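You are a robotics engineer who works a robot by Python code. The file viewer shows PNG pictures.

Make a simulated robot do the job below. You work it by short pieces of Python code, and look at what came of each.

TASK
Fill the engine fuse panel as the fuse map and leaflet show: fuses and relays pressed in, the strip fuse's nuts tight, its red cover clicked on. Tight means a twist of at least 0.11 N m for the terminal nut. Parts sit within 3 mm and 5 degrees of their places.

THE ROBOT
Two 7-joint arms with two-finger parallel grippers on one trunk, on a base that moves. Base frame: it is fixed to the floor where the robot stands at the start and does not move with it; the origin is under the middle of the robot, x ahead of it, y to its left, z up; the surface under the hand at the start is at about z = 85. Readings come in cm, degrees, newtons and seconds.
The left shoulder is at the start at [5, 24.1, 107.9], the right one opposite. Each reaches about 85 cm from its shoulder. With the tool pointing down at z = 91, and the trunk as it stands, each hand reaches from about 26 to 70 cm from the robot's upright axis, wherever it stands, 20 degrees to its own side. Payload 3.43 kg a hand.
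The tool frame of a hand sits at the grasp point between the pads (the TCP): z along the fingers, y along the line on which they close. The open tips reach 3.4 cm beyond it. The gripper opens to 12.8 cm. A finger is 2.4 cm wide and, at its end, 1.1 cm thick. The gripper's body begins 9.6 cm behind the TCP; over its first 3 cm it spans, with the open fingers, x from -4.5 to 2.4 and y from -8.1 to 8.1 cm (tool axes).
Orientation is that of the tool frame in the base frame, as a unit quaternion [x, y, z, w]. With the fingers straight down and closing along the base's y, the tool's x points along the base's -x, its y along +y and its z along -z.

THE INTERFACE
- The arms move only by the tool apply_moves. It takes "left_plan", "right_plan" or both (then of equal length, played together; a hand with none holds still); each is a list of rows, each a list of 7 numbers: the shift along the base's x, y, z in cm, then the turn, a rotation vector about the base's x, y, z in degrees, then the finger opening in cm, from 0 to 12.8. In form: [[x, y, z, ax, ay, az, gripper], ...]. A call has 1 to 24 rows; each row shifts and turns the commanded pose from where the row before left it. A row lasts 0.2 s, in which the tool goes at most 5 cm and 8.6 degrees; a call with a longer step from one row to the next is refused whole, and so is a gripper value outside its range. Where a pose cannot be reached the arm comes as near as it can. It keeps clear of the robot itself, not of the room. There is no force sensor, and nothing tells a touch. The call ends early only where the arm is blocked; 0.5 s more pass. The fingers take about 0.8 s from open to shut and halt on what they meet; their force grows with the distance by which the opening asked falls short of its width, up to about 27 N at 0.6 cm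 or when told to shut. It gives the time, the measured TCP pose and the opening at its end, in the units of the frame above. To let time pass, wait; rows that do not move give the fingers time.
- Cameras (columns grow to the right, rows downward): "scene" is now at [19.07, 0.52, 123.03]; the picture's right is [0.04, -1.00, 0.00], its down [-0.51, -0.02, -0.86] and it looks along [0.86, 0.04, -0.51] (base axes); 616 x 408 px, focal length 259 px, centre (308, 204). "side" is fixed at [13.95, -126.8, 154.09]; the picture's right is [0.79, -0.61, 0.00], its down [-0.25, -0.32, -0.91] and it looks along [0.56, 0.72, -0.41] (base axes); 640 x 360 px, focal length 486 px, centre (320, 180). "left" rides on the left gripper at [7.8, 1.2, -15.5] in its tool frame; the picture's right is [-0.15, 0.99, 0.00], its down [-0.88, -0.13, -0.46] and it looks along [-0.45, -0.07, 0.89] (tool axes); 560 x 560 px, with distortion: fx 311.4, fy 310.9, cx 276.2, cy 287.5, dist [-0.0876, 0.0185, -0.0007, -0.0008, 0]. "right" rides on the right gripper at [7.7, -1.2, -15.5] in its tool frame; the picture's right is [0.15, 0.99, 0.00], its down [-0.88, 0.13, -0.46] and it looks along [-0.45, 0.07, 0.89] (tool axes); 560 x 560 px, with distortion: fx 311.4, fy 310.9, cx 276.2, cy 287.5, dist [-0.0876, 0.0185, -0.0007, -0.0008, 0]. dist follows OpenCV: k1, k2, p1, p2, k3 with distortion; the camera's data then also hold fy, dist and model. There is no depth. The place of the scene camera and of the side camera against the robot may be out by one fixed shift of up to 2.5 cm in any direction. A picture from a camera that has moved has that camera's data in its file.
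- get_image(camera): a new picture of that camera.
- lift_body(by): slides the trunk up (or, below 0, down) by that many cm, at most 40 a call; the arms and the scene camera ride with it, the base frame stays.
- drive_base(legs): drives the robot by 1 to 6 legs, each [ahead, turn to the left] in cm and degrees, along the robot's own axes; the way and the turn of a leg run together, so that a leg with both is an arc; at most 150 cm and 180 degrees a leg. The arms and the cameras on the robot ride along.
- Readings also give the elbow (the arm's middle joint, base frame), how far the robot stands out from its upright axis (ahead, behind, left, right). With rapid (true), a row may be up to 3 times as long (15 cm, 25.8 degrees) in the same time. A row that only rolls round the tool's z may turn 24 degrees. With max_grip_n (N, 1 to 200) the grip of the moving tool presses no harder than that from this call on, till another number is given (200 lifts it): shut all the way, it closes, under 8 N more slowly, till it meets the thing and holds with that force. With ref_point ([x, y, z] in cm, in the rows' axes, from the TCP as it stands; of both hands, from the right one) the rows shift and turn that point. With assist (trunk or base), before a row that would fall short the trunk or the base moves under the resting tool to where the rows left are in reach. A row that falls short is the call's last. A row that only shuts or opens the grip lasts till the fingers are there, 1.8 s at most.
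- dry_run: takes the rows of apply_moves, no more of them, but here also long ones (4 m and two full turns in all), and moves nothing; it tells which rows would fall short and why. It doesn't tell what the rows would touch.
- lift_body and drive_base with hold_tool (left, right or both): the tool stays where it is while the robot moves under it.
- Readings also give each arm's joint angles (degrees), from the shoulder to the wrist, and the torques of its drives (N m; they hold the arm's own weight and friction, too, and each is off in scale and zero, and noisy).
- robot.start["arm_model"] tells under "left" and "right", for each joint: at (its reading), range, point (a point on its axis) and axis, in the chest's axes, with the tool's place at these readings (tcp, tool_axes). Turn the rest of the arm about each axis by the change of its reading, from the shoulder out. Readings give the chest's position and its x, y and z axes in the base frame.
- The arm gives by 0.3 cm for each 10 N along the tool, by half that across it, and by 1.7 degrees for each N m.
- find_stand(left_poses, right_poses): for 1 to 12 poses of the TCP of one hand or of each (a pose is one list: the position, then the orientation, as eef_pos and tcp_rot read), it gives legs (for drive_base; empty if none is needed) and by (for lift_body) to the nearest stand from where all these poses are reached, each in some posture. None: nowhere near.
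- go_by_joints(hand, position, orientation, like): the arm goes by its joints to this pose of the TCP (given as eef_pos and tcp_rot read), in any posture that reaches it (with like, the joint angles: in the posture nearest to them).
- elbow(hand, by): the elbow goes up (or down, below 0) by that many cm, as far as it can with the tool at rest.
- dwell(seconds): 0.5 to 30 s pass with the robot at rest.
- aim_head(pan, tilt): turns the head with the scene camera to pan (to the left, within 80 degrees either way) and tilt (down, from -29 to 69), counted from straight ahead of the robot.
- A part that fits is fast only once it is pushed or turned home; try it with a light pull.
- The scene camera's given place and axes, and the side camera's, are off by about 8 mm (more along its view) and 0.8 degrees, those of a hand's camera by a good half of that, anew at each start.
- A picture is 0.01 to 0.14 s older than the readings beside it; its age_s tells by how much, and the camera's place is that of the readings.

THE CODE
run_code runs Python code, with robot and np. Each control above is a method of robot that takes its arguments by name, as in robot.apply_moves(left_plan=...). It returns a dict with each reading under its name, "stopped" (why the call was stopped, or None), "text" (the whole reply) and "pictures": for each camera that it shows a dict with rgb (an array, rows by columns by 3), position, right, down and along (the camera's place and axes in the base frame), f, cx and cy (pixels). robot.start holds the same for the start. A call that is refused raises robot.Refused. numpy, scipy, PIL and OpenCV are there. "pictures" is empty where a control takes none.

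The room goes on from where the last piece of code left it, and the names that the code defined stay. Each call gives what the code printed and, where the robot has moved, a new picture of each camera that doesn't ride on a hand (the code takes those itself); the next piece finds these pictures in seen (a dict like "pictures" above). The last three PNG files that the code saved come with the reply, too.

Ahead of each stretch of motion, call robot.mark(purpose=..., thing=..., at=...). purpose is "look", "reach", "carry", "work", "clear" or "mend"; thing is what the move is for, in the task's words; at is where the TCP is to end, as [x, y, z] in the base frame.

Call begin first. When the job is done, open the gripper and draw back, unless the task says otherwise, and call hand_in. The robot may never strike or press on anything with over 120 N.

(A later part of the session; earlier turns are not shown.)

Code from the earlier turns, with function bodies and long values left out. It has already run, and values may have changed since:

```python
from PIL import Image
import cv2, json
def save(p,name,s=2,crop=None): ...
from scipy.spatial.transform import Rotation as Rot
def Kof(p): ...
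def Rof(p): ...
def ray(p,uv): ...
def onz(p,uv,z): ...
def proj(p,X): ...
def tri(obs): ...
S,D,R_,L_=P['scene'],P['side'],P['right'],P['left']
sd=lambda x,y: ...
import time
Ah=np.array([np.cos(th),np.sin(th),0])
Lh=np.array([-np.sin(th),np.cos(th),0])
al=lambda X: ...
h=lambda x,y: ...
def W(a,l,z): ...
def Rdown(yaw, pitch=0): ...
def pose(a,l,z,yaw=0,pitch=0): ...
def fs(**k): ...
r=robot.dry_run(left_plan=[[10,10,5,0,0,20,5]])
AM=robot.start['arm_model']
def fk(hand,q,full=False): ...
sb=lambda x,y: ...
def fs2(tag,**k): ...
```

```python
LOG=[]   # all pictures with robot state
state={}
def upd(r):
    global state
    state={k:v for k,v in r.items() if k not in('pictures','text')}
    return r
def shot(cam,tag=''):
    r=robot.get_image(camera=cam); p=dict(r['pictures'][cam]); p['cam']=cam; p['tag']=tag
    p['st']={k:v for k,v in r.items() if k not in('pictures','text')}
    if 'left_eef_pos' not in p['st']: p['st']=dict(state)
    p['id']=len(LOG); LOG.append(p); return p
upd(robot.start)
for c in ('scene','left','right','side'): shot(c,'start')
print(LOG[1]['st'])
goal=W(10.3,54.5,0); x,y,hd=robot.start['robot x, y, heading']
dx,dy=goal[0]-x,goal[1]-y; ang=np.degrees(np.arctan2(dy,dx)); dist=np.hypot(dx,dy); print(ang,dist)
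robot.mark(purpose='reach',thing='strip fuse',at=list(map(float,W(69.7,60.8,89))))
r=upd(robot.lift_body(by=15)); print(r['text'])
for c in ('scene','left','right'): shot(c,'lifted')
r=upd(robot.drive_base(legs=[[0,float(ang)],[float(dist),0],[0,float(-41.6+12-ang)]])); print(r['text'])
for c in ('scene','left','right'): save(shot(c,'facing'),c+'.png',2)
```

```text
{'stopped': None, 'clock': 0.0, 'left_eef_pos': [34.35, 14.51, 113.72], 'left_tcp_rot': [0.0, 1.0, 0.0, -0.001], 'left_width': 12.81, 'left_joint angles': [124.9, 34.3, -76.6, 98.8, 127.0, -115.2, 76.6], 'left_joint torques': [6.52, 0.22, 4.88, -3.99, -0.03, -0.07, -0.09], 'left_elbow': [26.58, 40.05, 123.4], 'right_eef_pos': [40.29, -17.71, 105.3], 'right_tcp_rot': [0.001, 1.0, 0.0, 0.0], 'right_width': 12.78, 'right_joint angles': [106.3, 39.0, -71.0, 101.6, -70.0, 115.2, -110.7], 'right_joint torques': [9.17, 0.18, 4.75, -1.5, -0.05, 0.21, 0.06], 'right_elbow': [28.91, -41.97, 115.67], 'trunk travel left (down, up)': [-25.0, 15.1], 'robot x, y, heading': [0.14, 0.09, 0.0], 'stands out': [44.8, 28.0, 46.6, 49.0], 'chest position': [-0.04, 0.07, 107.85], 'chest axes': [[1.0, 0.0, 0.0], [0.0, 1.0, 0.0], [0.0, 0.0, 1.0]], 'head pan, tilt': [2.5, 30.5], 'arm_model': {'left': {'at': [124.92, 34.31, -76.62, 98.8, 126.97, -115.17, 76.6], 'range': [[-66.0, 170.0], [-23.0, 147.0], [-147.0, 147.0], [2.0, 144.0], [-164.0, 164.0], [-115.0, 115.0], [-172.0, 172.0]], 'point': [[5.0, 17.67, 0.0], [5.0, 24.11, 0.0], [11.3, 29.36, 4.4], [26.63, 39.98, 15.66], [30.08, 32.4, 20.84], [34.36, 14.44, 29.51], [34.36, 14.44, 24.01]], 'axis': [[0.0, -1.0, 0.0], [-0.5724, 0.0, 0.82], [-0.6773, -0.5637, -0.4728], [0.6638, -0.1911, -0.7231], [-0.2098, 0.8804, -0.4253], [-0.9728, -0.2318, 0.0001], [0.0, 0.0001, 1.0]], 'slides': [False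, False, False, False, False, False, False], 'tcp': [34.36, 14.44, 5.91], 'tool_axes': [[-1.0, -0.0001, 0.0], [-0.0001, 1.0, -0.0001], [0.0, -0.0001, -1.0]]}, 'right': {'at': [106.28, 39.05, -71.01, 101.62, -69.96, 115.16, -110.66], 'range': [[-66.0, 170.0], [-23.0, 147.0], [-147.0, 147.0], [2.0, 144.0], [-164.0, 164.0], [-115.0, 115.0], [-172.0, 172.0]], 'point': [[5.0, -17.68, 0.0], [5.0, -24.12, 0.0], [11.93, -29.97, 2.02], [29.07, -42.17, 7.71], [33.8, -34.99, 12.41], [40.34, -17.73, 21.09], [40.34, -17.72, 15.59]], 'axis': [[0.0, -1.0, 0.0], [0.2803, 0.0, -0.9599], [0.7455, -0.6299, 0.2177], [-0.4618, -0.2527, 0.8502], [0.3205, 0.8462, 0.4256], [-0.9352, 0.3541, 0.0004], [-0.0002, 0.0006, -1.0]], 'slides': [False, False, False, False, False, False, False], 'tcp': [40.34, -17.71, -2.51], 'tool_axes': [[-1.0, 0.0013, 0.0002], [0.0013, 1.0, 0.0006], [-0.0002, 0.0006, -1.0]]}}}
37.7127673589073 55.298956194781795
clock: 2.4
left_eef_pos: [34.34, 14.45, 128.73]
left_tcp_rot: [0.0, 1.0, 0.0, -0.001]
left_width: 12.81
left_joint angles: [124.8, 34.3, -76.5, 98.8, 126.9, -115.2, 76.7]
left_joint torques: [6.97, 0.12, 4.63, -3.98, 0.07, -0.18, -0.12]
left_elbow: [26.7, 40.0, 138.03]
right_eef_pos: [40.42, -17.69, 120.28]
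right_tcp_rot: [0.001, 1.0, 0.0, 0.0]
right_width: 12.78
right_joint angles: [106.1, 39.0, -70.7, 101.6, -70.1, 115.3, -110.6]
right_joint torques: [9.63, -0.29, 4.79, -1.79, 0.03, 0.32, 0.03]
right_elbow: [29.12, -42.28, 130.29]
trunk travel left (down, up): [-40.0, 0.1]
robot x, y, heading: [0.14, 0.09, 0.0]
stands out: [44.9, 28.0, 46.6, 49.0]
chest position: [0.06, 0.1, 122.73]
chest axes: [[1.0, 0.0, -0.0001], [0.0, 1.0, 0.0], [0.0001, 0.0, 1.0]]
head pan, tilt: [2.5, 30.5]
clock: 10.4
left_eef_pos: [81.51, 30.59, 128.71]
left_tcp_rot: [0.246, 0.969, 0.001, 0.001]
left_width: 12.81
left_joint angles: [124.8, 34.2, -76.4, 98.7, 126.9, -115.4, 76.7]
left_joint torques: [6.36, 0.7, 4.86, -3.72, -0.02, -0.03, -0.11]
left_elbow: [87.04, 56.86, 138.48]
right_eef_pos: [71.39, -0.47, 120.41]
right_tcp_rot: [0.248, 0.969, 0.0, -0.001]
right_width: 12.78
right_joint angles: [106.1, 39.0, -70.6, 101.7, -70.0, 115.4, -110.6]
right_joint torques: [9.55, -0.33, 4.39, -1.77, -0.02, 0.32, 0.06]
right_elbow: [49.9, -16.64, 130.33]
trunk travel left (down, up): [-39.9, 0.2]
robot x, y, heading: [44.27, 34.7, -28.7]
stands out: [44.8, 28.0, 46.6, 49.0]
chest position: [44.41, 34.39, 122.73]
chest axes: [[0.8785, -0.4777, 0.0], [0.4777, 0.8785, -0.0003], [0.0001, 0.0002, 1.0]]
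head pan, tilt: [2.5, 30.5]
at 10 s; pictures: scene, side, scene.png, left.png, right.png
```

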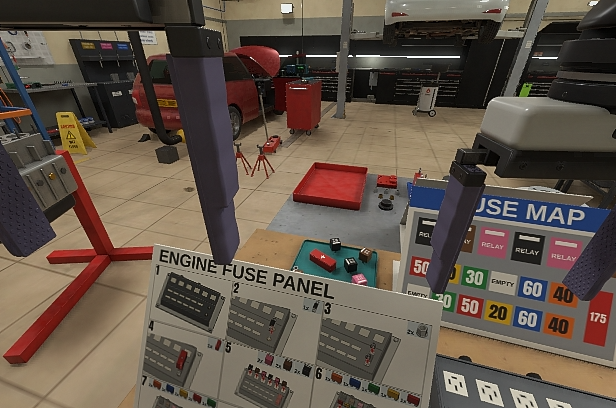

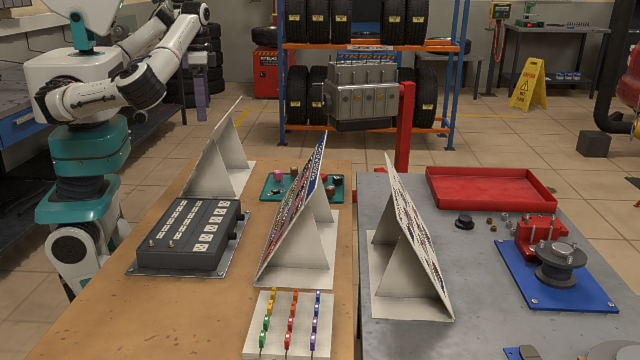

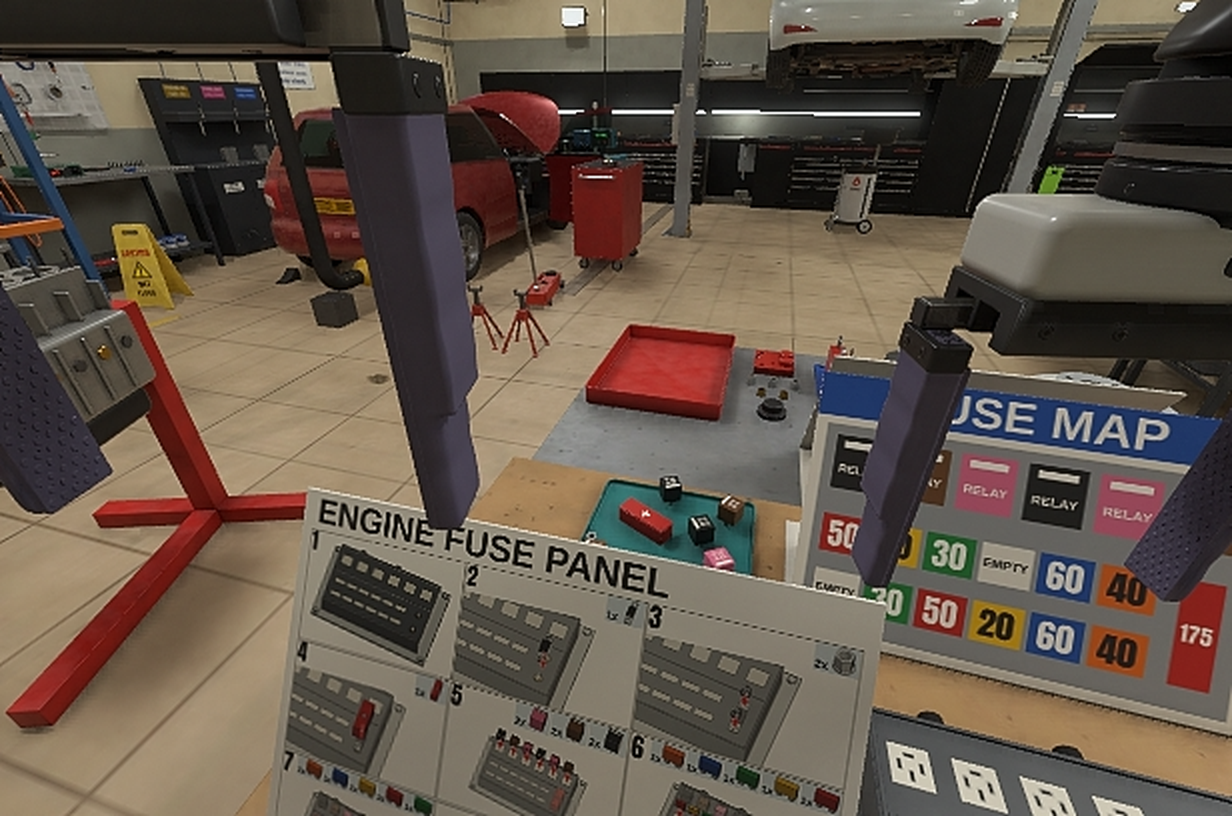

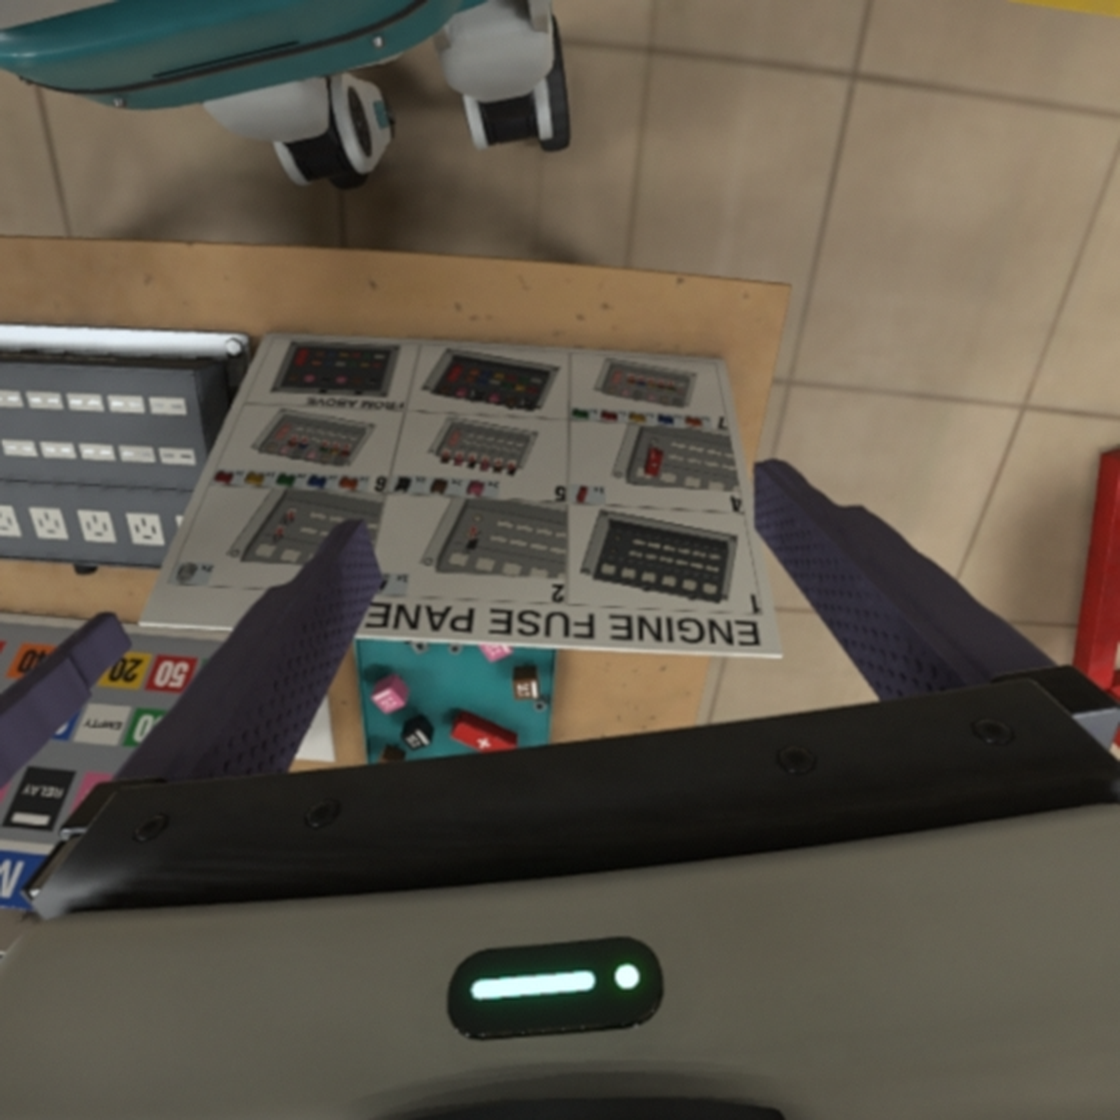

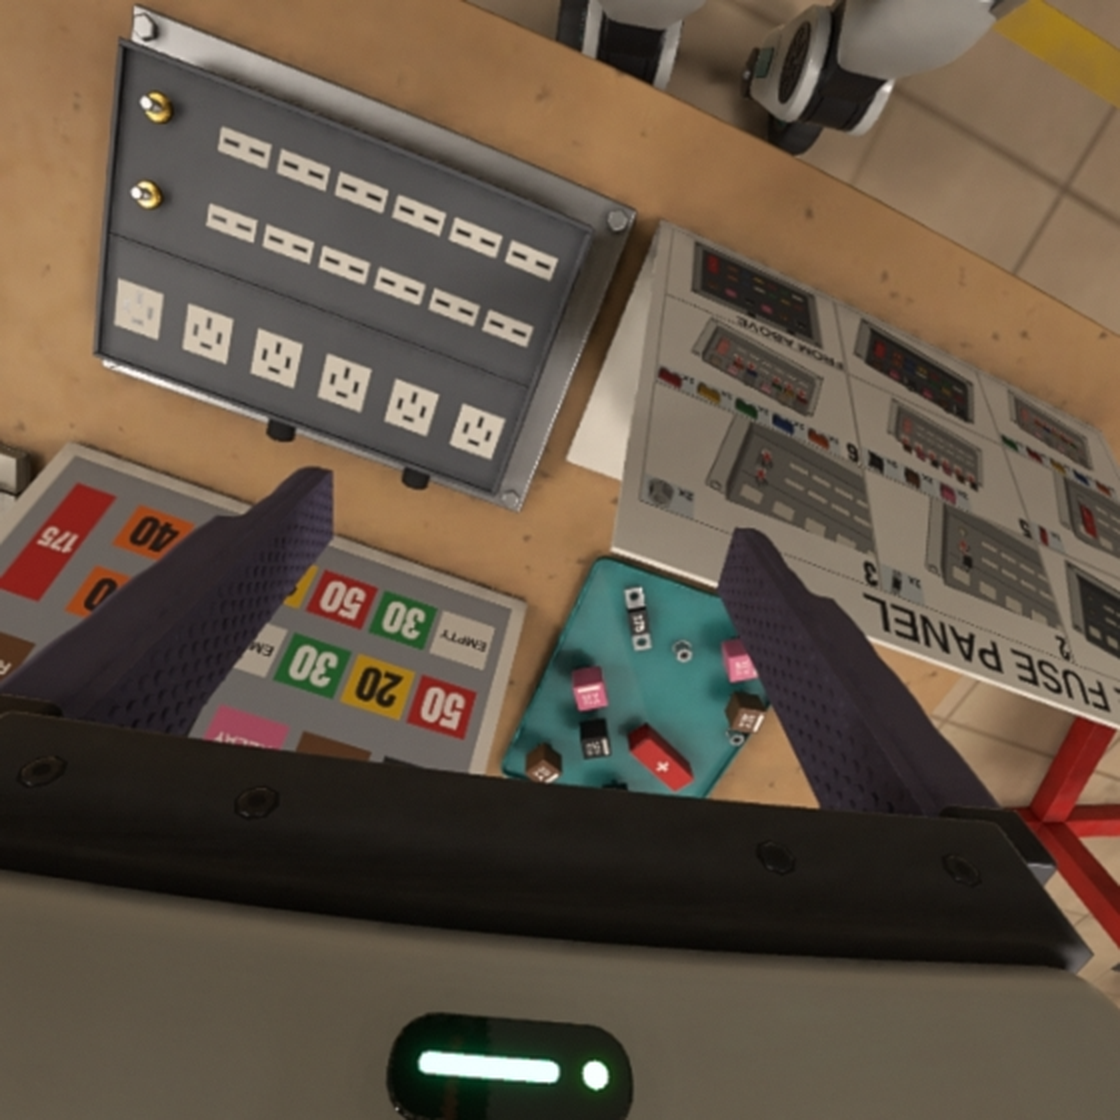

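```python
S2,L2,R2=LOG[-3:]
save(S2,'a.png',5,(135,235,445,408))
def saverot(p,name,s,crop):
    im=Image.fromarray(p['rgb']).crop(crop); im=im.resize((int(im.width*s),int(im.height*s)),Image.LANCZOS).rotate(180); im.save(name)
saverot(L2,'b.png',4.5,(65,160,395,335))
save(R2,'c.png',9,(245,272,395,402))
```

```text
at 10 s; pictures: a.png, b.png, c.png
```

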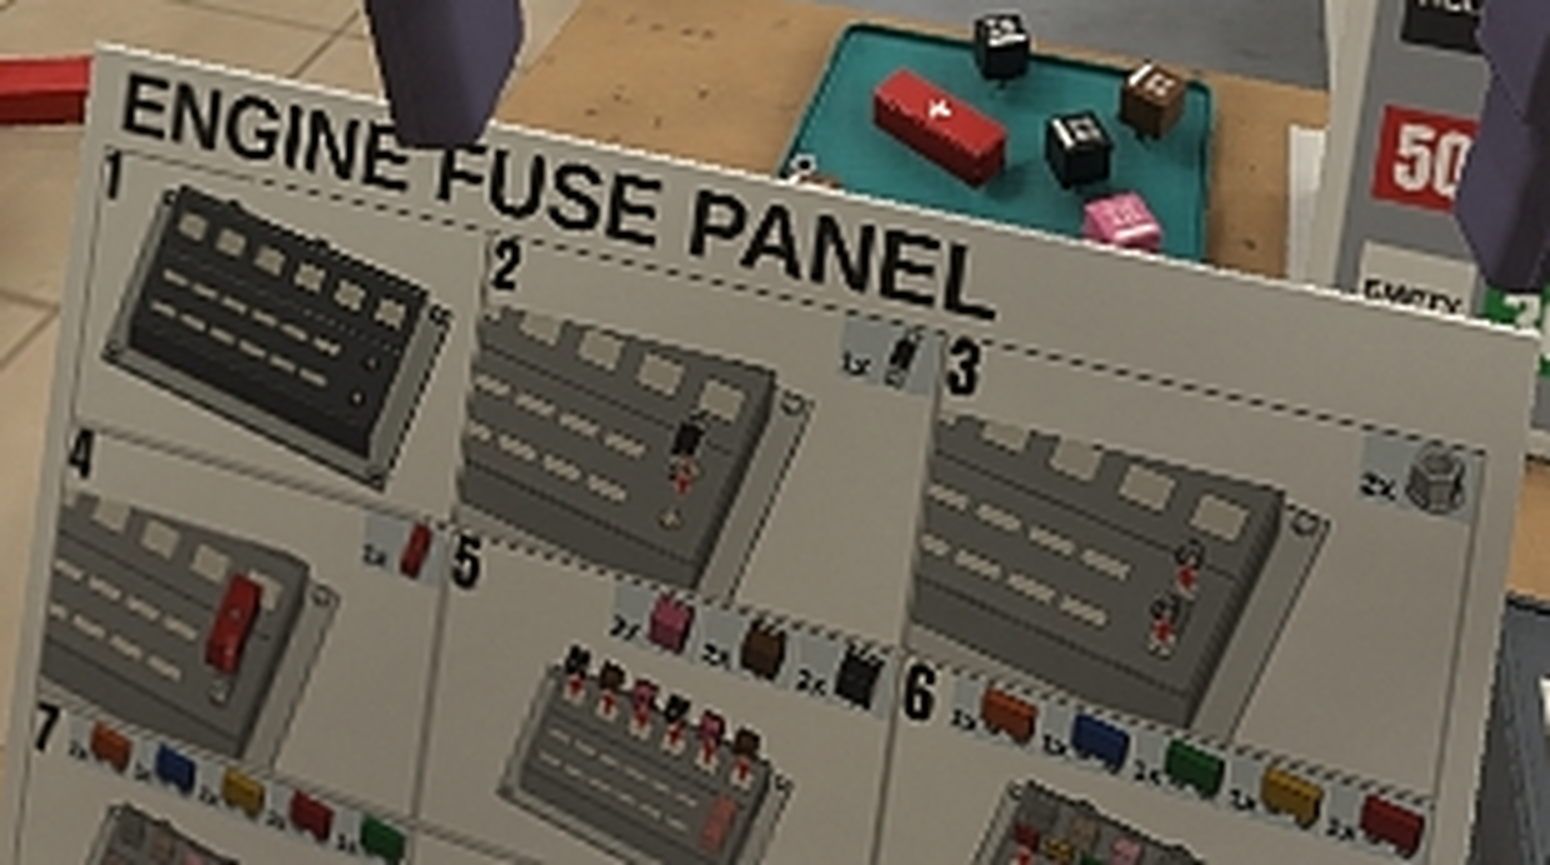

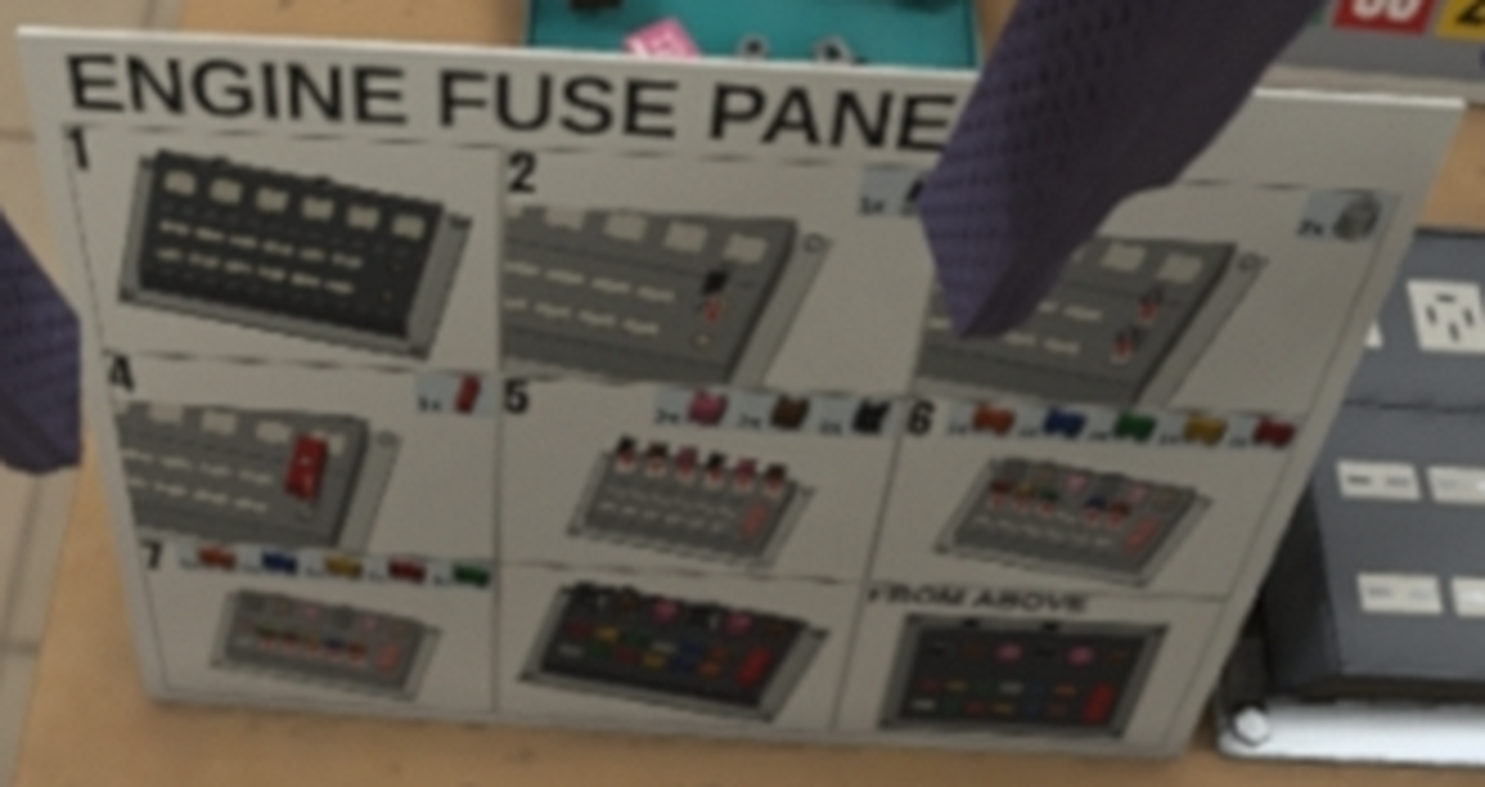

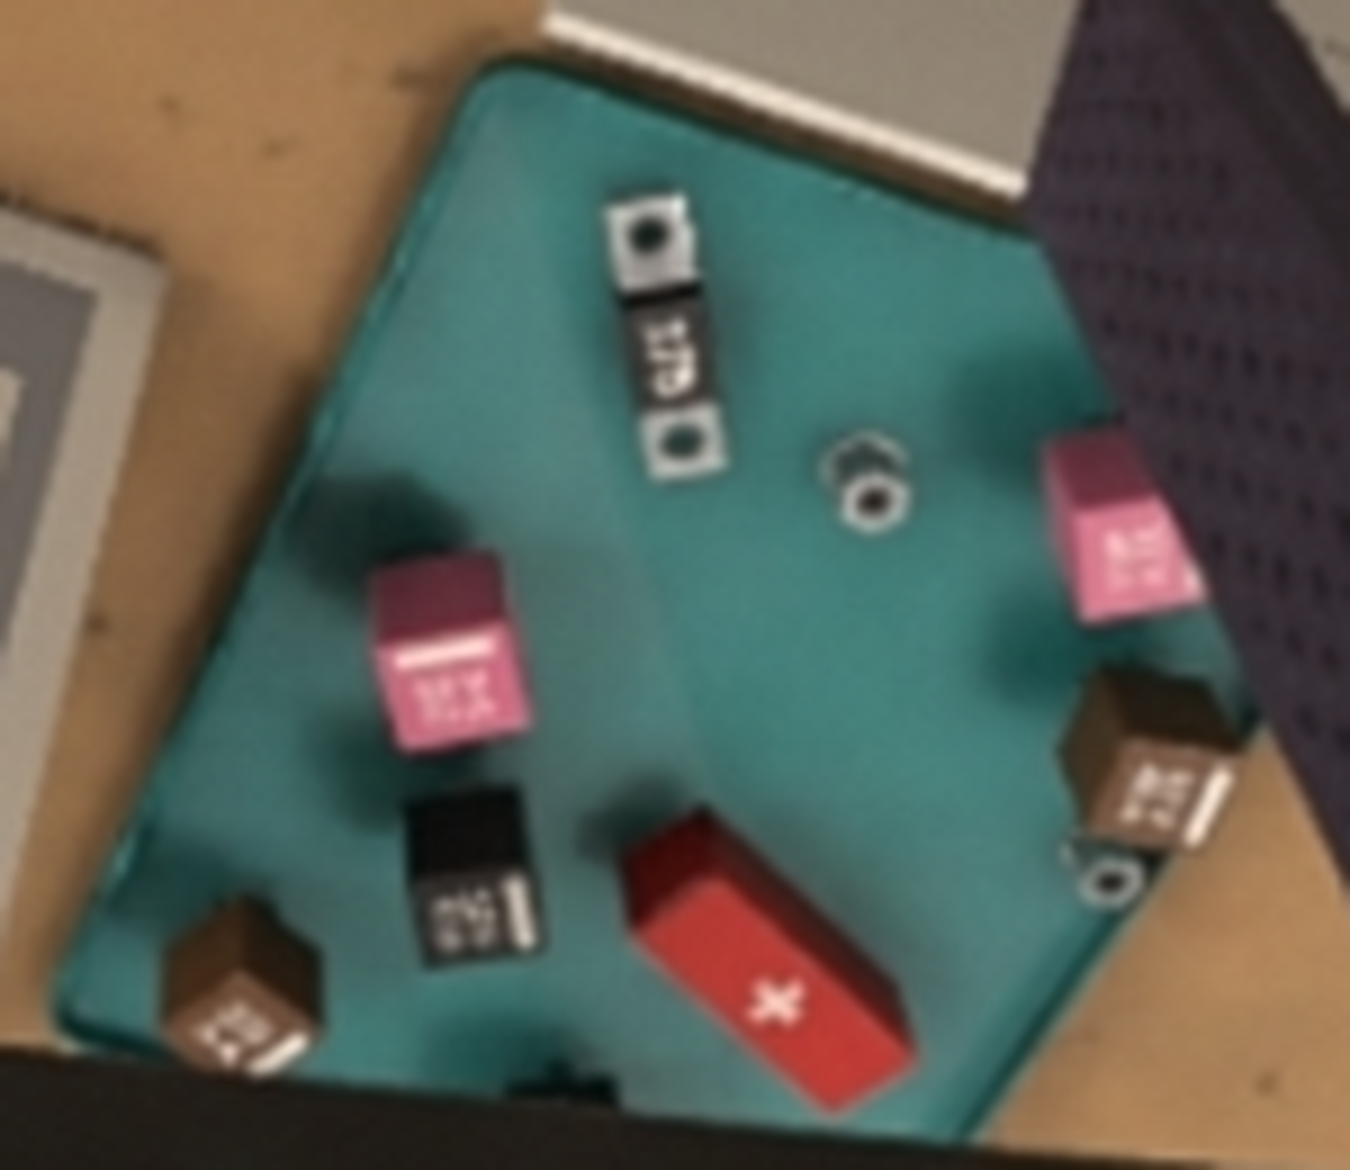

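```python
D2=shot('side','facing')
im=cv2.resize(D2['rgb'],None,fx=5,fy=5,interpolation=cv2.INTER_CUBIC)
x,y,hd=state['robot x, y, heading']; print(al(np.array([x,y,0])),hd+41.6)
Rb=Rot.from_euler('z',hd,degrees=True).as_matrix()
for z,col in ((70,(255,0,0)),(80,(0,255,0)),(90,(0,0,255))):
    pts=[np.array([x,y,0])+Rb@np.array([a,b,z]) for a,b in [(10,20),(10,-20),(-10,-20),(-10,20)]]
    uv=(proj(D2,pts)+.5)*5
    cv2.polylines(im,[uv.astype(np.int32)],True,col,1)
Image.fromarray(im[400:1700,0:1200]).save('a.png')
print('edge',[al(onz(L2,h(*u),85)) for u in [(0,237),(400,251),(789,285)]],[al(onz(R2,h(*u),85)) for u in [(480,3),(800,160),(1115,330)]])
for n,u,v in [('leaf top R',(140,624),(611,551)),('leaf bot R',(266,334),(661,221)),('plate NL',(249,335),(636,207))]:
    X,e=tri([(L2,h(*u)),(R2,h(*v))]);print(n,al(X),e)
print('leaf top L',al(onz(L2,h(782,657),110.4)))
```

```text
[10.07 55.34  0.  ] 12.900000000000002
edge [array([33.3, 27.1, 85. ]), array([32.81, 63.23, 85.  ]), array([32.61, 97.41, 85.  ])] [array([33.08, 34.05, 85.  ]), array([33.24, 58.1 , 85.  ]), array([32.9 , 88.43, 85.  ])]
leaf top R [ 56.11  50.95 110.49] [1.4, 2.0]
leaf bot R [40.59 50.61 84.59] [0.3, 0.4]
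plate NL [40.6  48.66 84.11] [1.2, 1.5]
leaf top L [ 55.    93.52 110.4 ]
at 10 s; pictures: a.png
```

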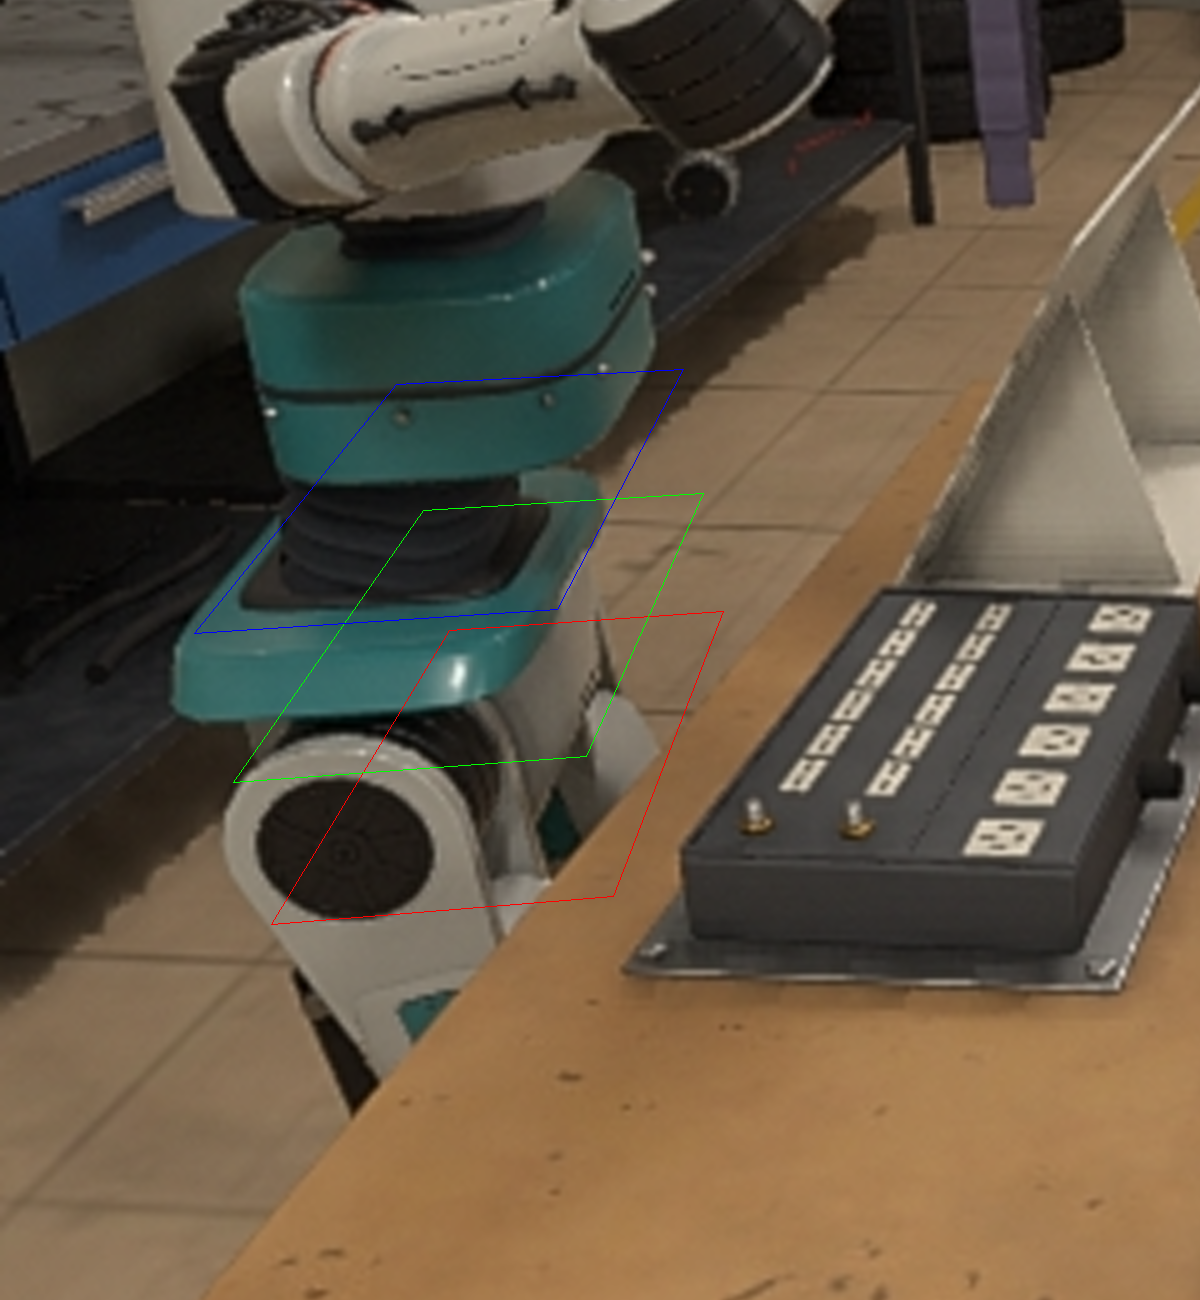

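```python
save(L2,'a.png',10,(170,310,290,390))
save(R2,'b.png',5,(35,0,325,265))
rc=lambda x,y:(245+x/9-.5,272+y/9-.5)
for n,uv,z in [('strip h1',(648,235),85.3),('strip h2',(683,440),85.3),('nut1',(875,500),86.5),('nut2',(1110,882),86.5),('pink2',(458,685),88.7),('black2',(478,915),88.7),('brown2',(240,1025),88.7),('cover',(775,1000),87.7),('brown1',(1165,800),88.7),('pink1',(1150,555),88.7),('tray c',(490,55),85.5),('tray c2',(55,1020),85.5)]:
    print(n,al(onz(R2,rc(*uv),z)))
```

```text
strip h1 [69.69 61.46 85.3 ]
strip h2 [74.02 64.3  85.3 ]
nut1 [73.27 68.32 86.5 ]
nut2 [80.94 78.46 86.5 ]
pink2 [79.49 61.15 88.7 ]
black2 [85.27 64.1  88.7 ]
brown2 [90.32 60.35 88.7 ]
cover [86.06 72.04 87.7 ]
brown1 [76.88 76.9  88.7 ]
pink1 [71.24 73.27 88.7 ]
tray c [67.01 56.73 85.5 ]
tray c2 [94.81 57.19 85.5 ]
at 10 s; pictures: a.png, b.png
```

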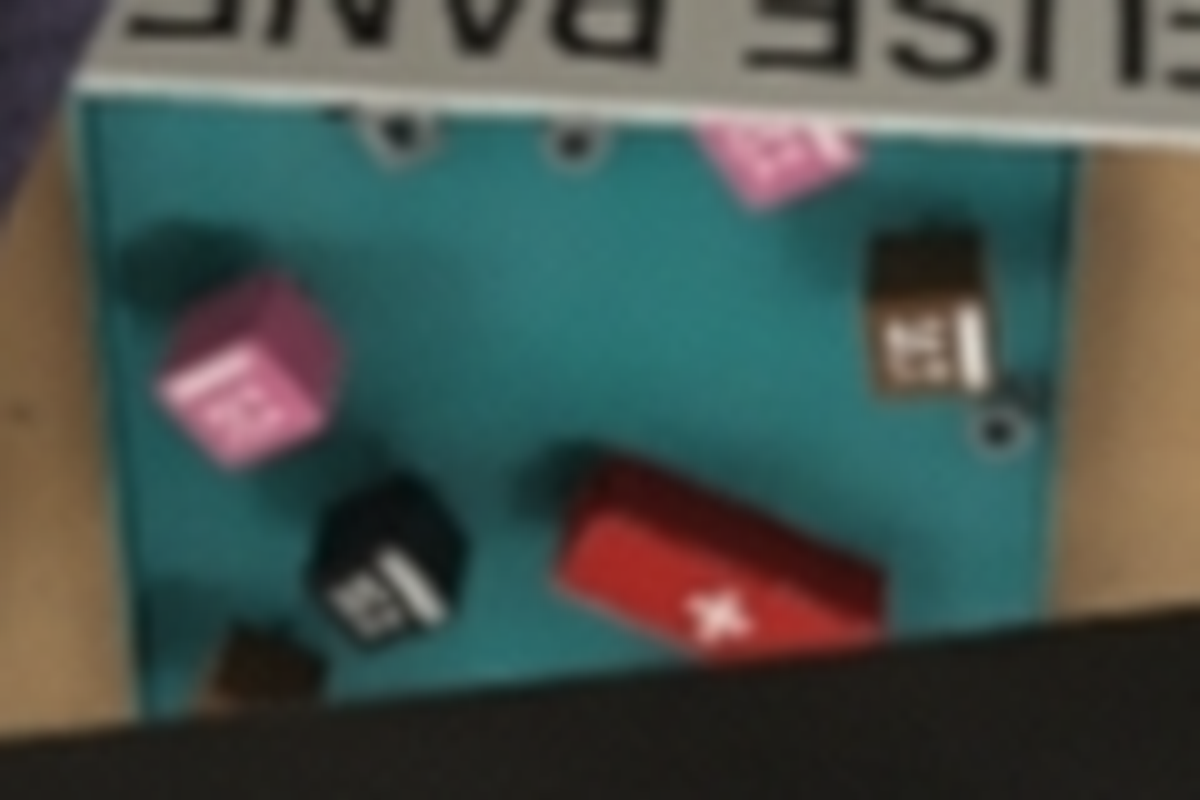

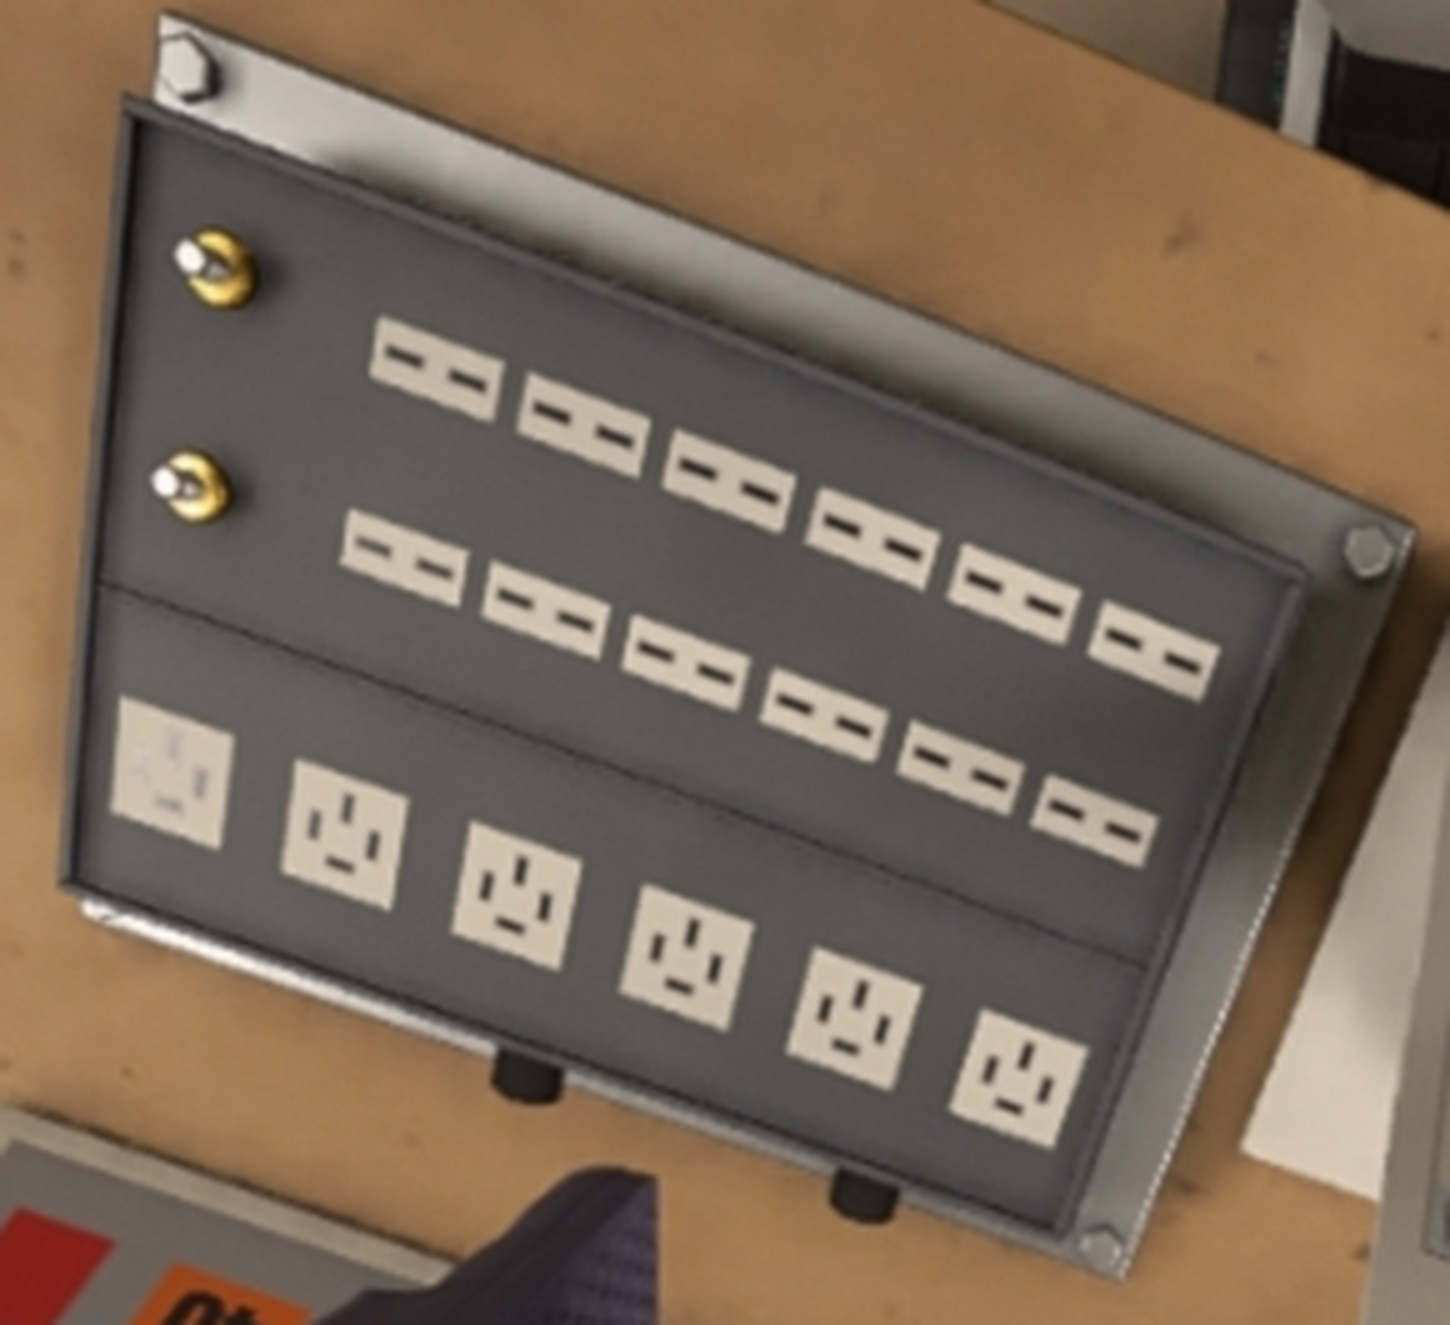

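```python
r=upd(robot.drive_base(legs=[[0,-73.5]])); print(r['text'])
robot.mark(purpose='look',thing='fuse panel',at=state['left_eef_pos'])
r=upd(robot.aim_head(pan=58,tilt=52))
S3=shot('scene','standA');L3=shot('left','standA');R3=shot('right','standA');D3=shot('side','standA')
save(S3,'scene.png',2);save(L3,'left.png',2)
print(al(np.array(state['left_eef_pos'])),al(S3['position']))
```

```text
clock: 14.0
left_eef_pos: [51.75, -2.21, 128.78]
left_tcp_rot: [0.774, 0.633, -0.001, 0.001]
left_width: 12.81
left_joint angles: [124.8, 34.3, -76.4, 98.7, 126.9, -115.4, 76.6]
left_joint torques: [6.8, 0.6, 4.47, -3.52, -0.02, 0.0, -0.08]
left_elbow: [78.13, 0.29, 138.37]
right_eef_pos: [18.82, -1.53, 120.54]
right_tcp_rot: [0.774, 0.633, 0.0, -0.001]
right_width: 12.78
right_joint angles: [106.0, 39.0, -70.6, 101.6, -70.1, 115.4, -110.5]
right_joint torques: [9.69, -0.34, 4.47, -1.23, -0.02, 0.26, 0.1]
right_elbow: [-2.93, 14.51, 130.46]
trunk travel left (down, up): [-39.9, 0.2]
robot x, y, heading: [44.2, 34.16, -101.6]
stands out: [44.8, 28.0, 46.6, 49.0]
chest position: [44.42, 34.36, 122.73]
chest axes: [[-0.1985, -0.9801, 0.0], [0.9801, -0.1985, -0.0002], [0.0002, 0.0, 1.0]]
head pan, tilt: [2.5, 30.5]
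[ 40.12  32.68 128.78] [ 23.59  48.74 133.82]
at 16 s; pictures: scene, side, scene.png, left.png
```

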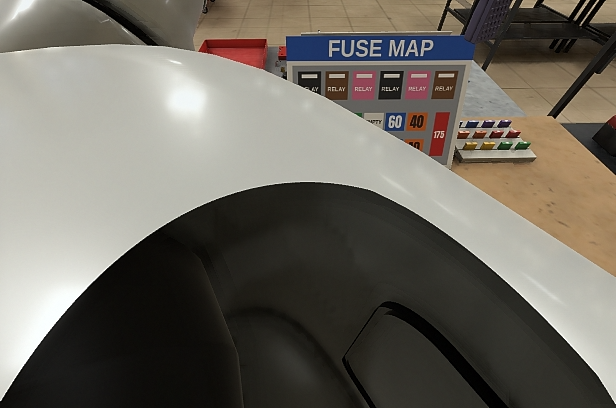

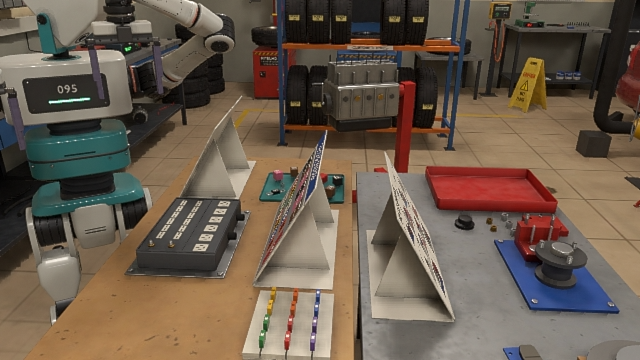

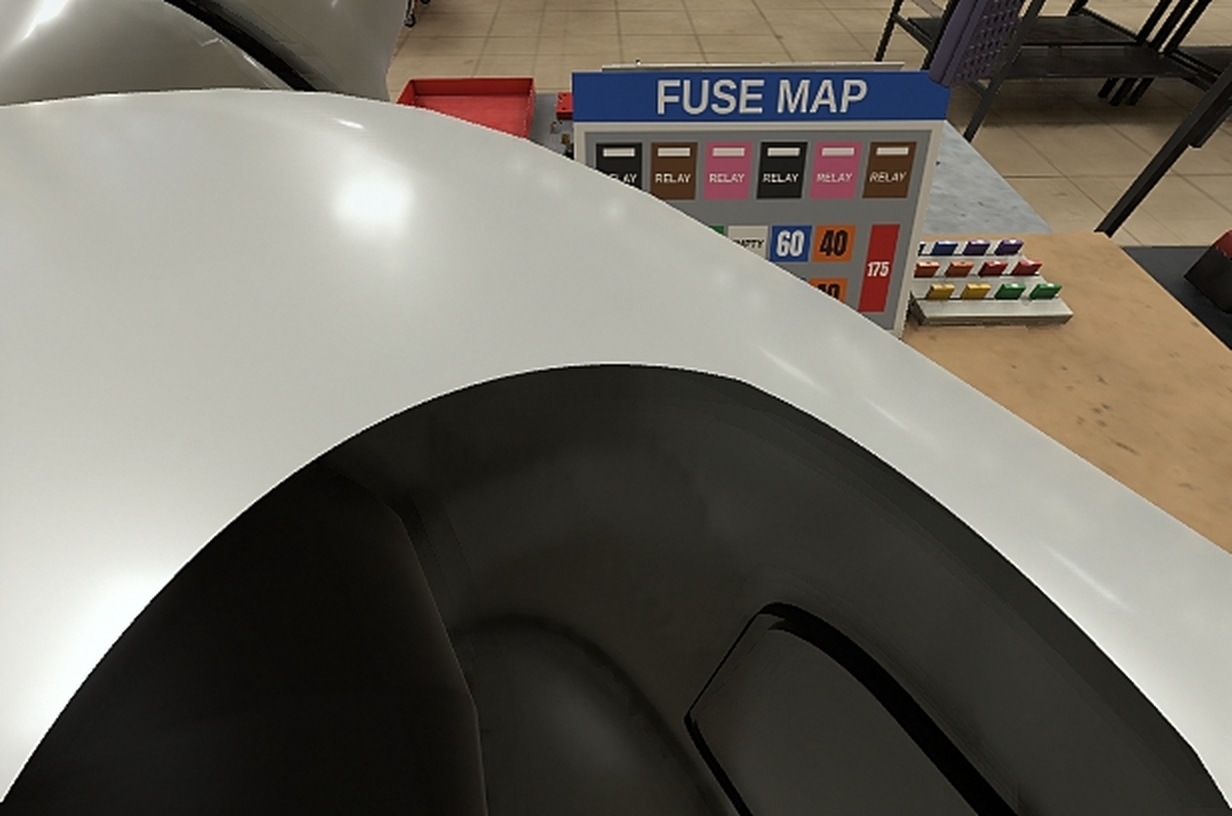

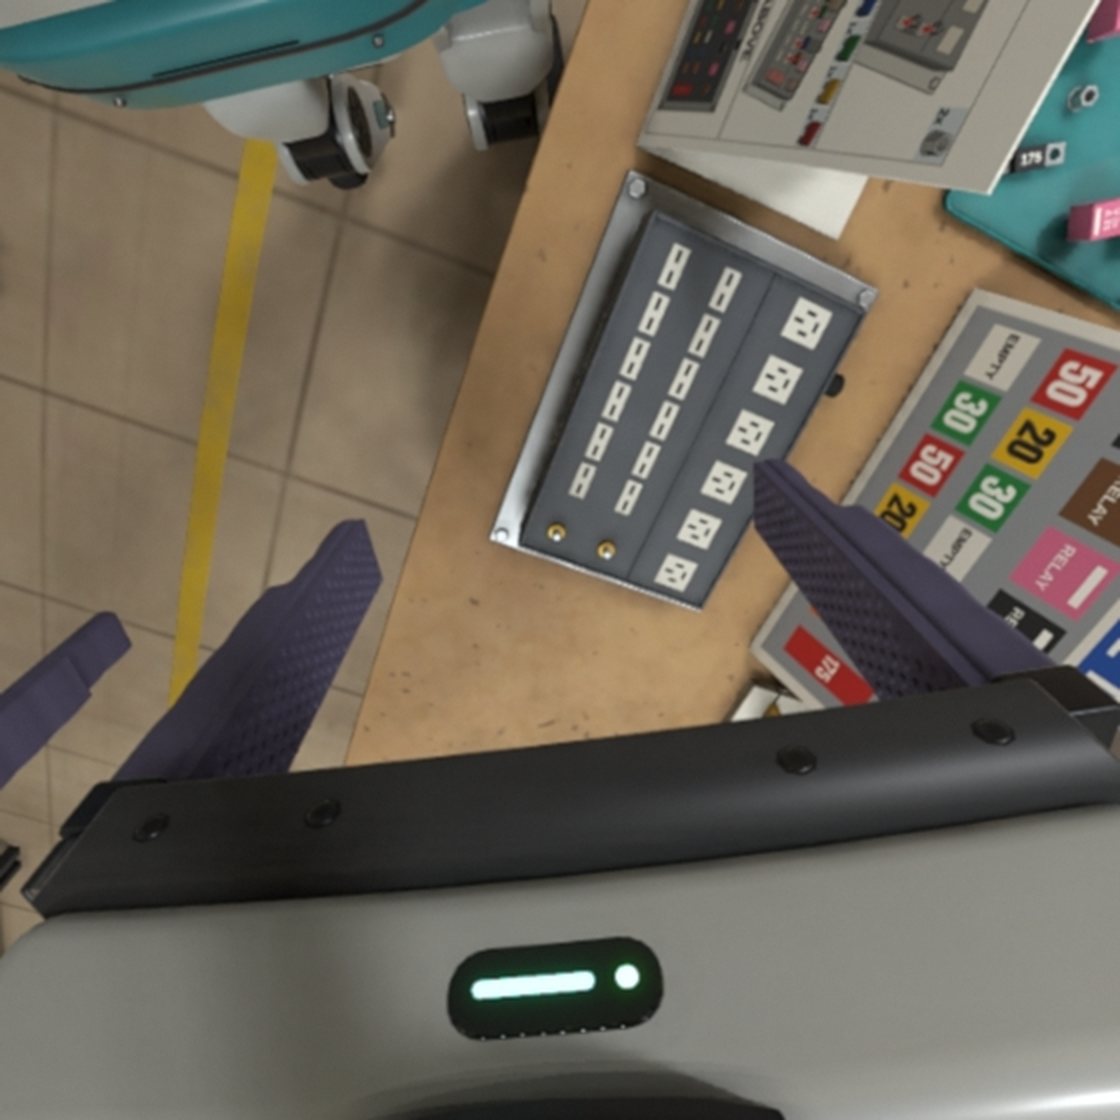

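```python
np.set_printoptions(precision=3,suppress=True,linewidth=170)
def tcp_of(st,hand): return np.array(st[hand+'_eef_pos'],float),Rot.from_quat(st[hand+'_tcp_rot']).as_matrix()
def fk_of(st,hand):
    p,R=fk(hand,st[hand+'_joint angles']); C=np.array(st['chest axes']).T
    return np.array(st['chest position'])+C@p,C@R
for p in LOG:
    if p['cam'] in('left','right'):
        t,R=tcp_of(p['st'],p['cam']); t2,R2_=fk_of(p['st'],p['cam'])
        print(p['id'],p['cam'],p['tag'],R.T@(p['position']-t),Rot.from_matrix(R.T@Rof(p)).as_euler('xyz',degrees=True),'fk',R.T@(t2-t),Rot.from_matrix(R.T@R2_).as_rotvec(degrees=True))
a=shot('left');b=shot('left');print(a['position'],b['position'],L3['position'],a['along'],b['along'],np.abs(a['rgb'].astype(float)-b['rgb']).mean())
r=robot.get_image(camera='left');print(r['text'],list(r))
```

```text
1 left start [  7.811   1.17  -15.594] [-27.151  -0.069  98.384] fk [ 0.046  0.001 -0.037] [-0.009 -0.073  0.025]
2 right start [  7.718  -0.925 -15.59 ] [-27.099   0.005  81.617] fk [-0.02   0.078 -0.058] [ 0.013 -0.03  -0.096]
5 left lifted [  7.761   1.22  -15.565] [-27.144   0.044  98.405] fk [-0.098  0.083  0.107] [ 0.038 -0.111 -0.071]
6 right lifted [  7.938  -1.126 -15.59 ] [-27.147   0.135  81.571] fk [-0.002  0.086  0.027] [-0.085 -0.062 -0.018]
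8 left facing [  7.758   1.208 -15.548] [-27.09   -0.121  98.472] fk [0.05  0.062 0.031] [0.074 0.09  0.033]
9 right facing [  7.948  -1.061 -15.514] [-27.302  -0.01   81.557] fk [0.074 0.032 0.116] [-0.065 -0.147 -0.229]
12 left standA [  7.665   1.106 -15.611] [-26.942  -0.021  98.243] fk [0.006 0.068 0.087] [-0.007  0.168 -0.13 ]
13 right standA [  7.806  -1.031 -15.409] [-27.159   0.069  81.53 ] fk [-0.048  0.219  0.312] [-0.016 -0.058 -0.044]
[ 54.33   5.13 144.37] [ 54.33   5.13 144.37] [ 54.33   5.13 144.37] [-0.154 -0.429 -0.89 ] [-0.154 -0.429 -0.89 ] 4.4202614795918365
taken ['stopped', 'text', 'taken', 'pictures']
at 16 s; pictures: none, as the robot has not moved
```

```python
rb=lambda x,y:(35+x/5-.5,y/5-.5)
pts={'F0':((1153,652),(675,266)),'F5':((437,368),(583,480)),'M0':((1093,820),(725,289)),'M5':((404,557),(628,497)),'R0':((1018,1080),(806,323)),'R4':((345,835),(699,528)),'R5':((172,772),(676,573)),'s1':((222,270),(556,532)),'s2':((195,487),(606,550))}
for k,(u,v) in pts.items():
    X,e=tri([(R2,rb(*u)),(L3,(v[0]/2-.25,v[1]/2-.25))]); print(k,al(X),e,al(onz(R2,rb(*u),89.4)),al(onz(L3,(v[0]/2-.25,v[1]/2-.25),89.4)))
def rectify(p,O,ex,ey,xr,yr,res=0.02,interp=cv2.INTER_CUBIC):
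    xs=np.arange(xr[0],xr[1]+1e-9,res);ys=np.arange(yr[0],yr[1]+1e-9,res)
    X,Y=np.meshgrid(xs,ys); Pw=np.array(O)+X[...,None]*ex+Y[...,None]*ey
    uv=projf(p,Pw.reshape(-1,3)).reshape(X.shape+(2,)).astype(np.float32)
    return cv2.remap(p['rgb'],uv[...,0],uv[...,1],interp)
def projc(p,c):
    K,d=Kof(p); x=c[...,0]/c[...,2];y=c[...,1]/c[...,2];r2=x*x+y*y
    k=1+d[0]*r2+d[1]*r2*r2
    xd=x*k+2*d[2]*x*y+d[3]*(r2+2*x*x); yd=y*k+d[2]*(r2+2*y*y)+2*d[3]*x*y
    return np.stack([K[0,0]*xd+K[0,2],K[1,1]*yd+K[1,2]],-1)
def projf(p,X): return projc(p,(np.array(X,float)-p['position'])@Rof(p))
ims=[rectify(p,W(66,48,89.4),-Lh,-Ah,(0,36),(0,25),0.05) for p in (R2,L3,LOG[2],LOG[6])]
Image.fromarray(np.vstack([np.hstack(ims[:2]),np.hstack(ims[2:])])).save('a.png')
```

```text
F0 [46.428 43.122 90.455] [2.7, 2.4] [46.621 42.787 89.4  ] [46.42  43.491 89.4  ]
F5 [46.365 24.544 92.209] [3.0, 2.1] [46.643 22.968 89.4  ] [46.573 24.005 89.4  ]
M0 [50.983 43.113 90.4  ] [3.0, 2.7] [51.333 42.742 89.4  ] [50.988 43.514 89.4  ]
M5 [50.762 24.548 92.184] [3.4, 2.4] [51.392 22.95  89.4  ] [51.123 24.042 89.4  ]
R0 [58.721 43.483 89.929] [3.1, 2.8] [59.187 43.131 89.4  ] [58.6   43.851 89.4  ]
R4 [57.87  24.462 92.835] [3.5, 2.6] [59.238 22.535 89.4  ] [58.788 23.739 89.4  ]
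R5 [57.892 19.692 92.918] [2.9, 2.1] [59.215 17.379 89.4  ] [58.92  18.573 89.4  ]
s1 [46.039 19.03  92.052] [2.9, 2.0] [46.292 17.201 89.4  ] [46.203 18.249 89.4  ]
s2 [50.942 19.228 92.454] [3.0, 2.0] [51.579 17.16  89.4  ] [51.425 18.288 89.4  ]
at 16 s; pictures: a.png
```

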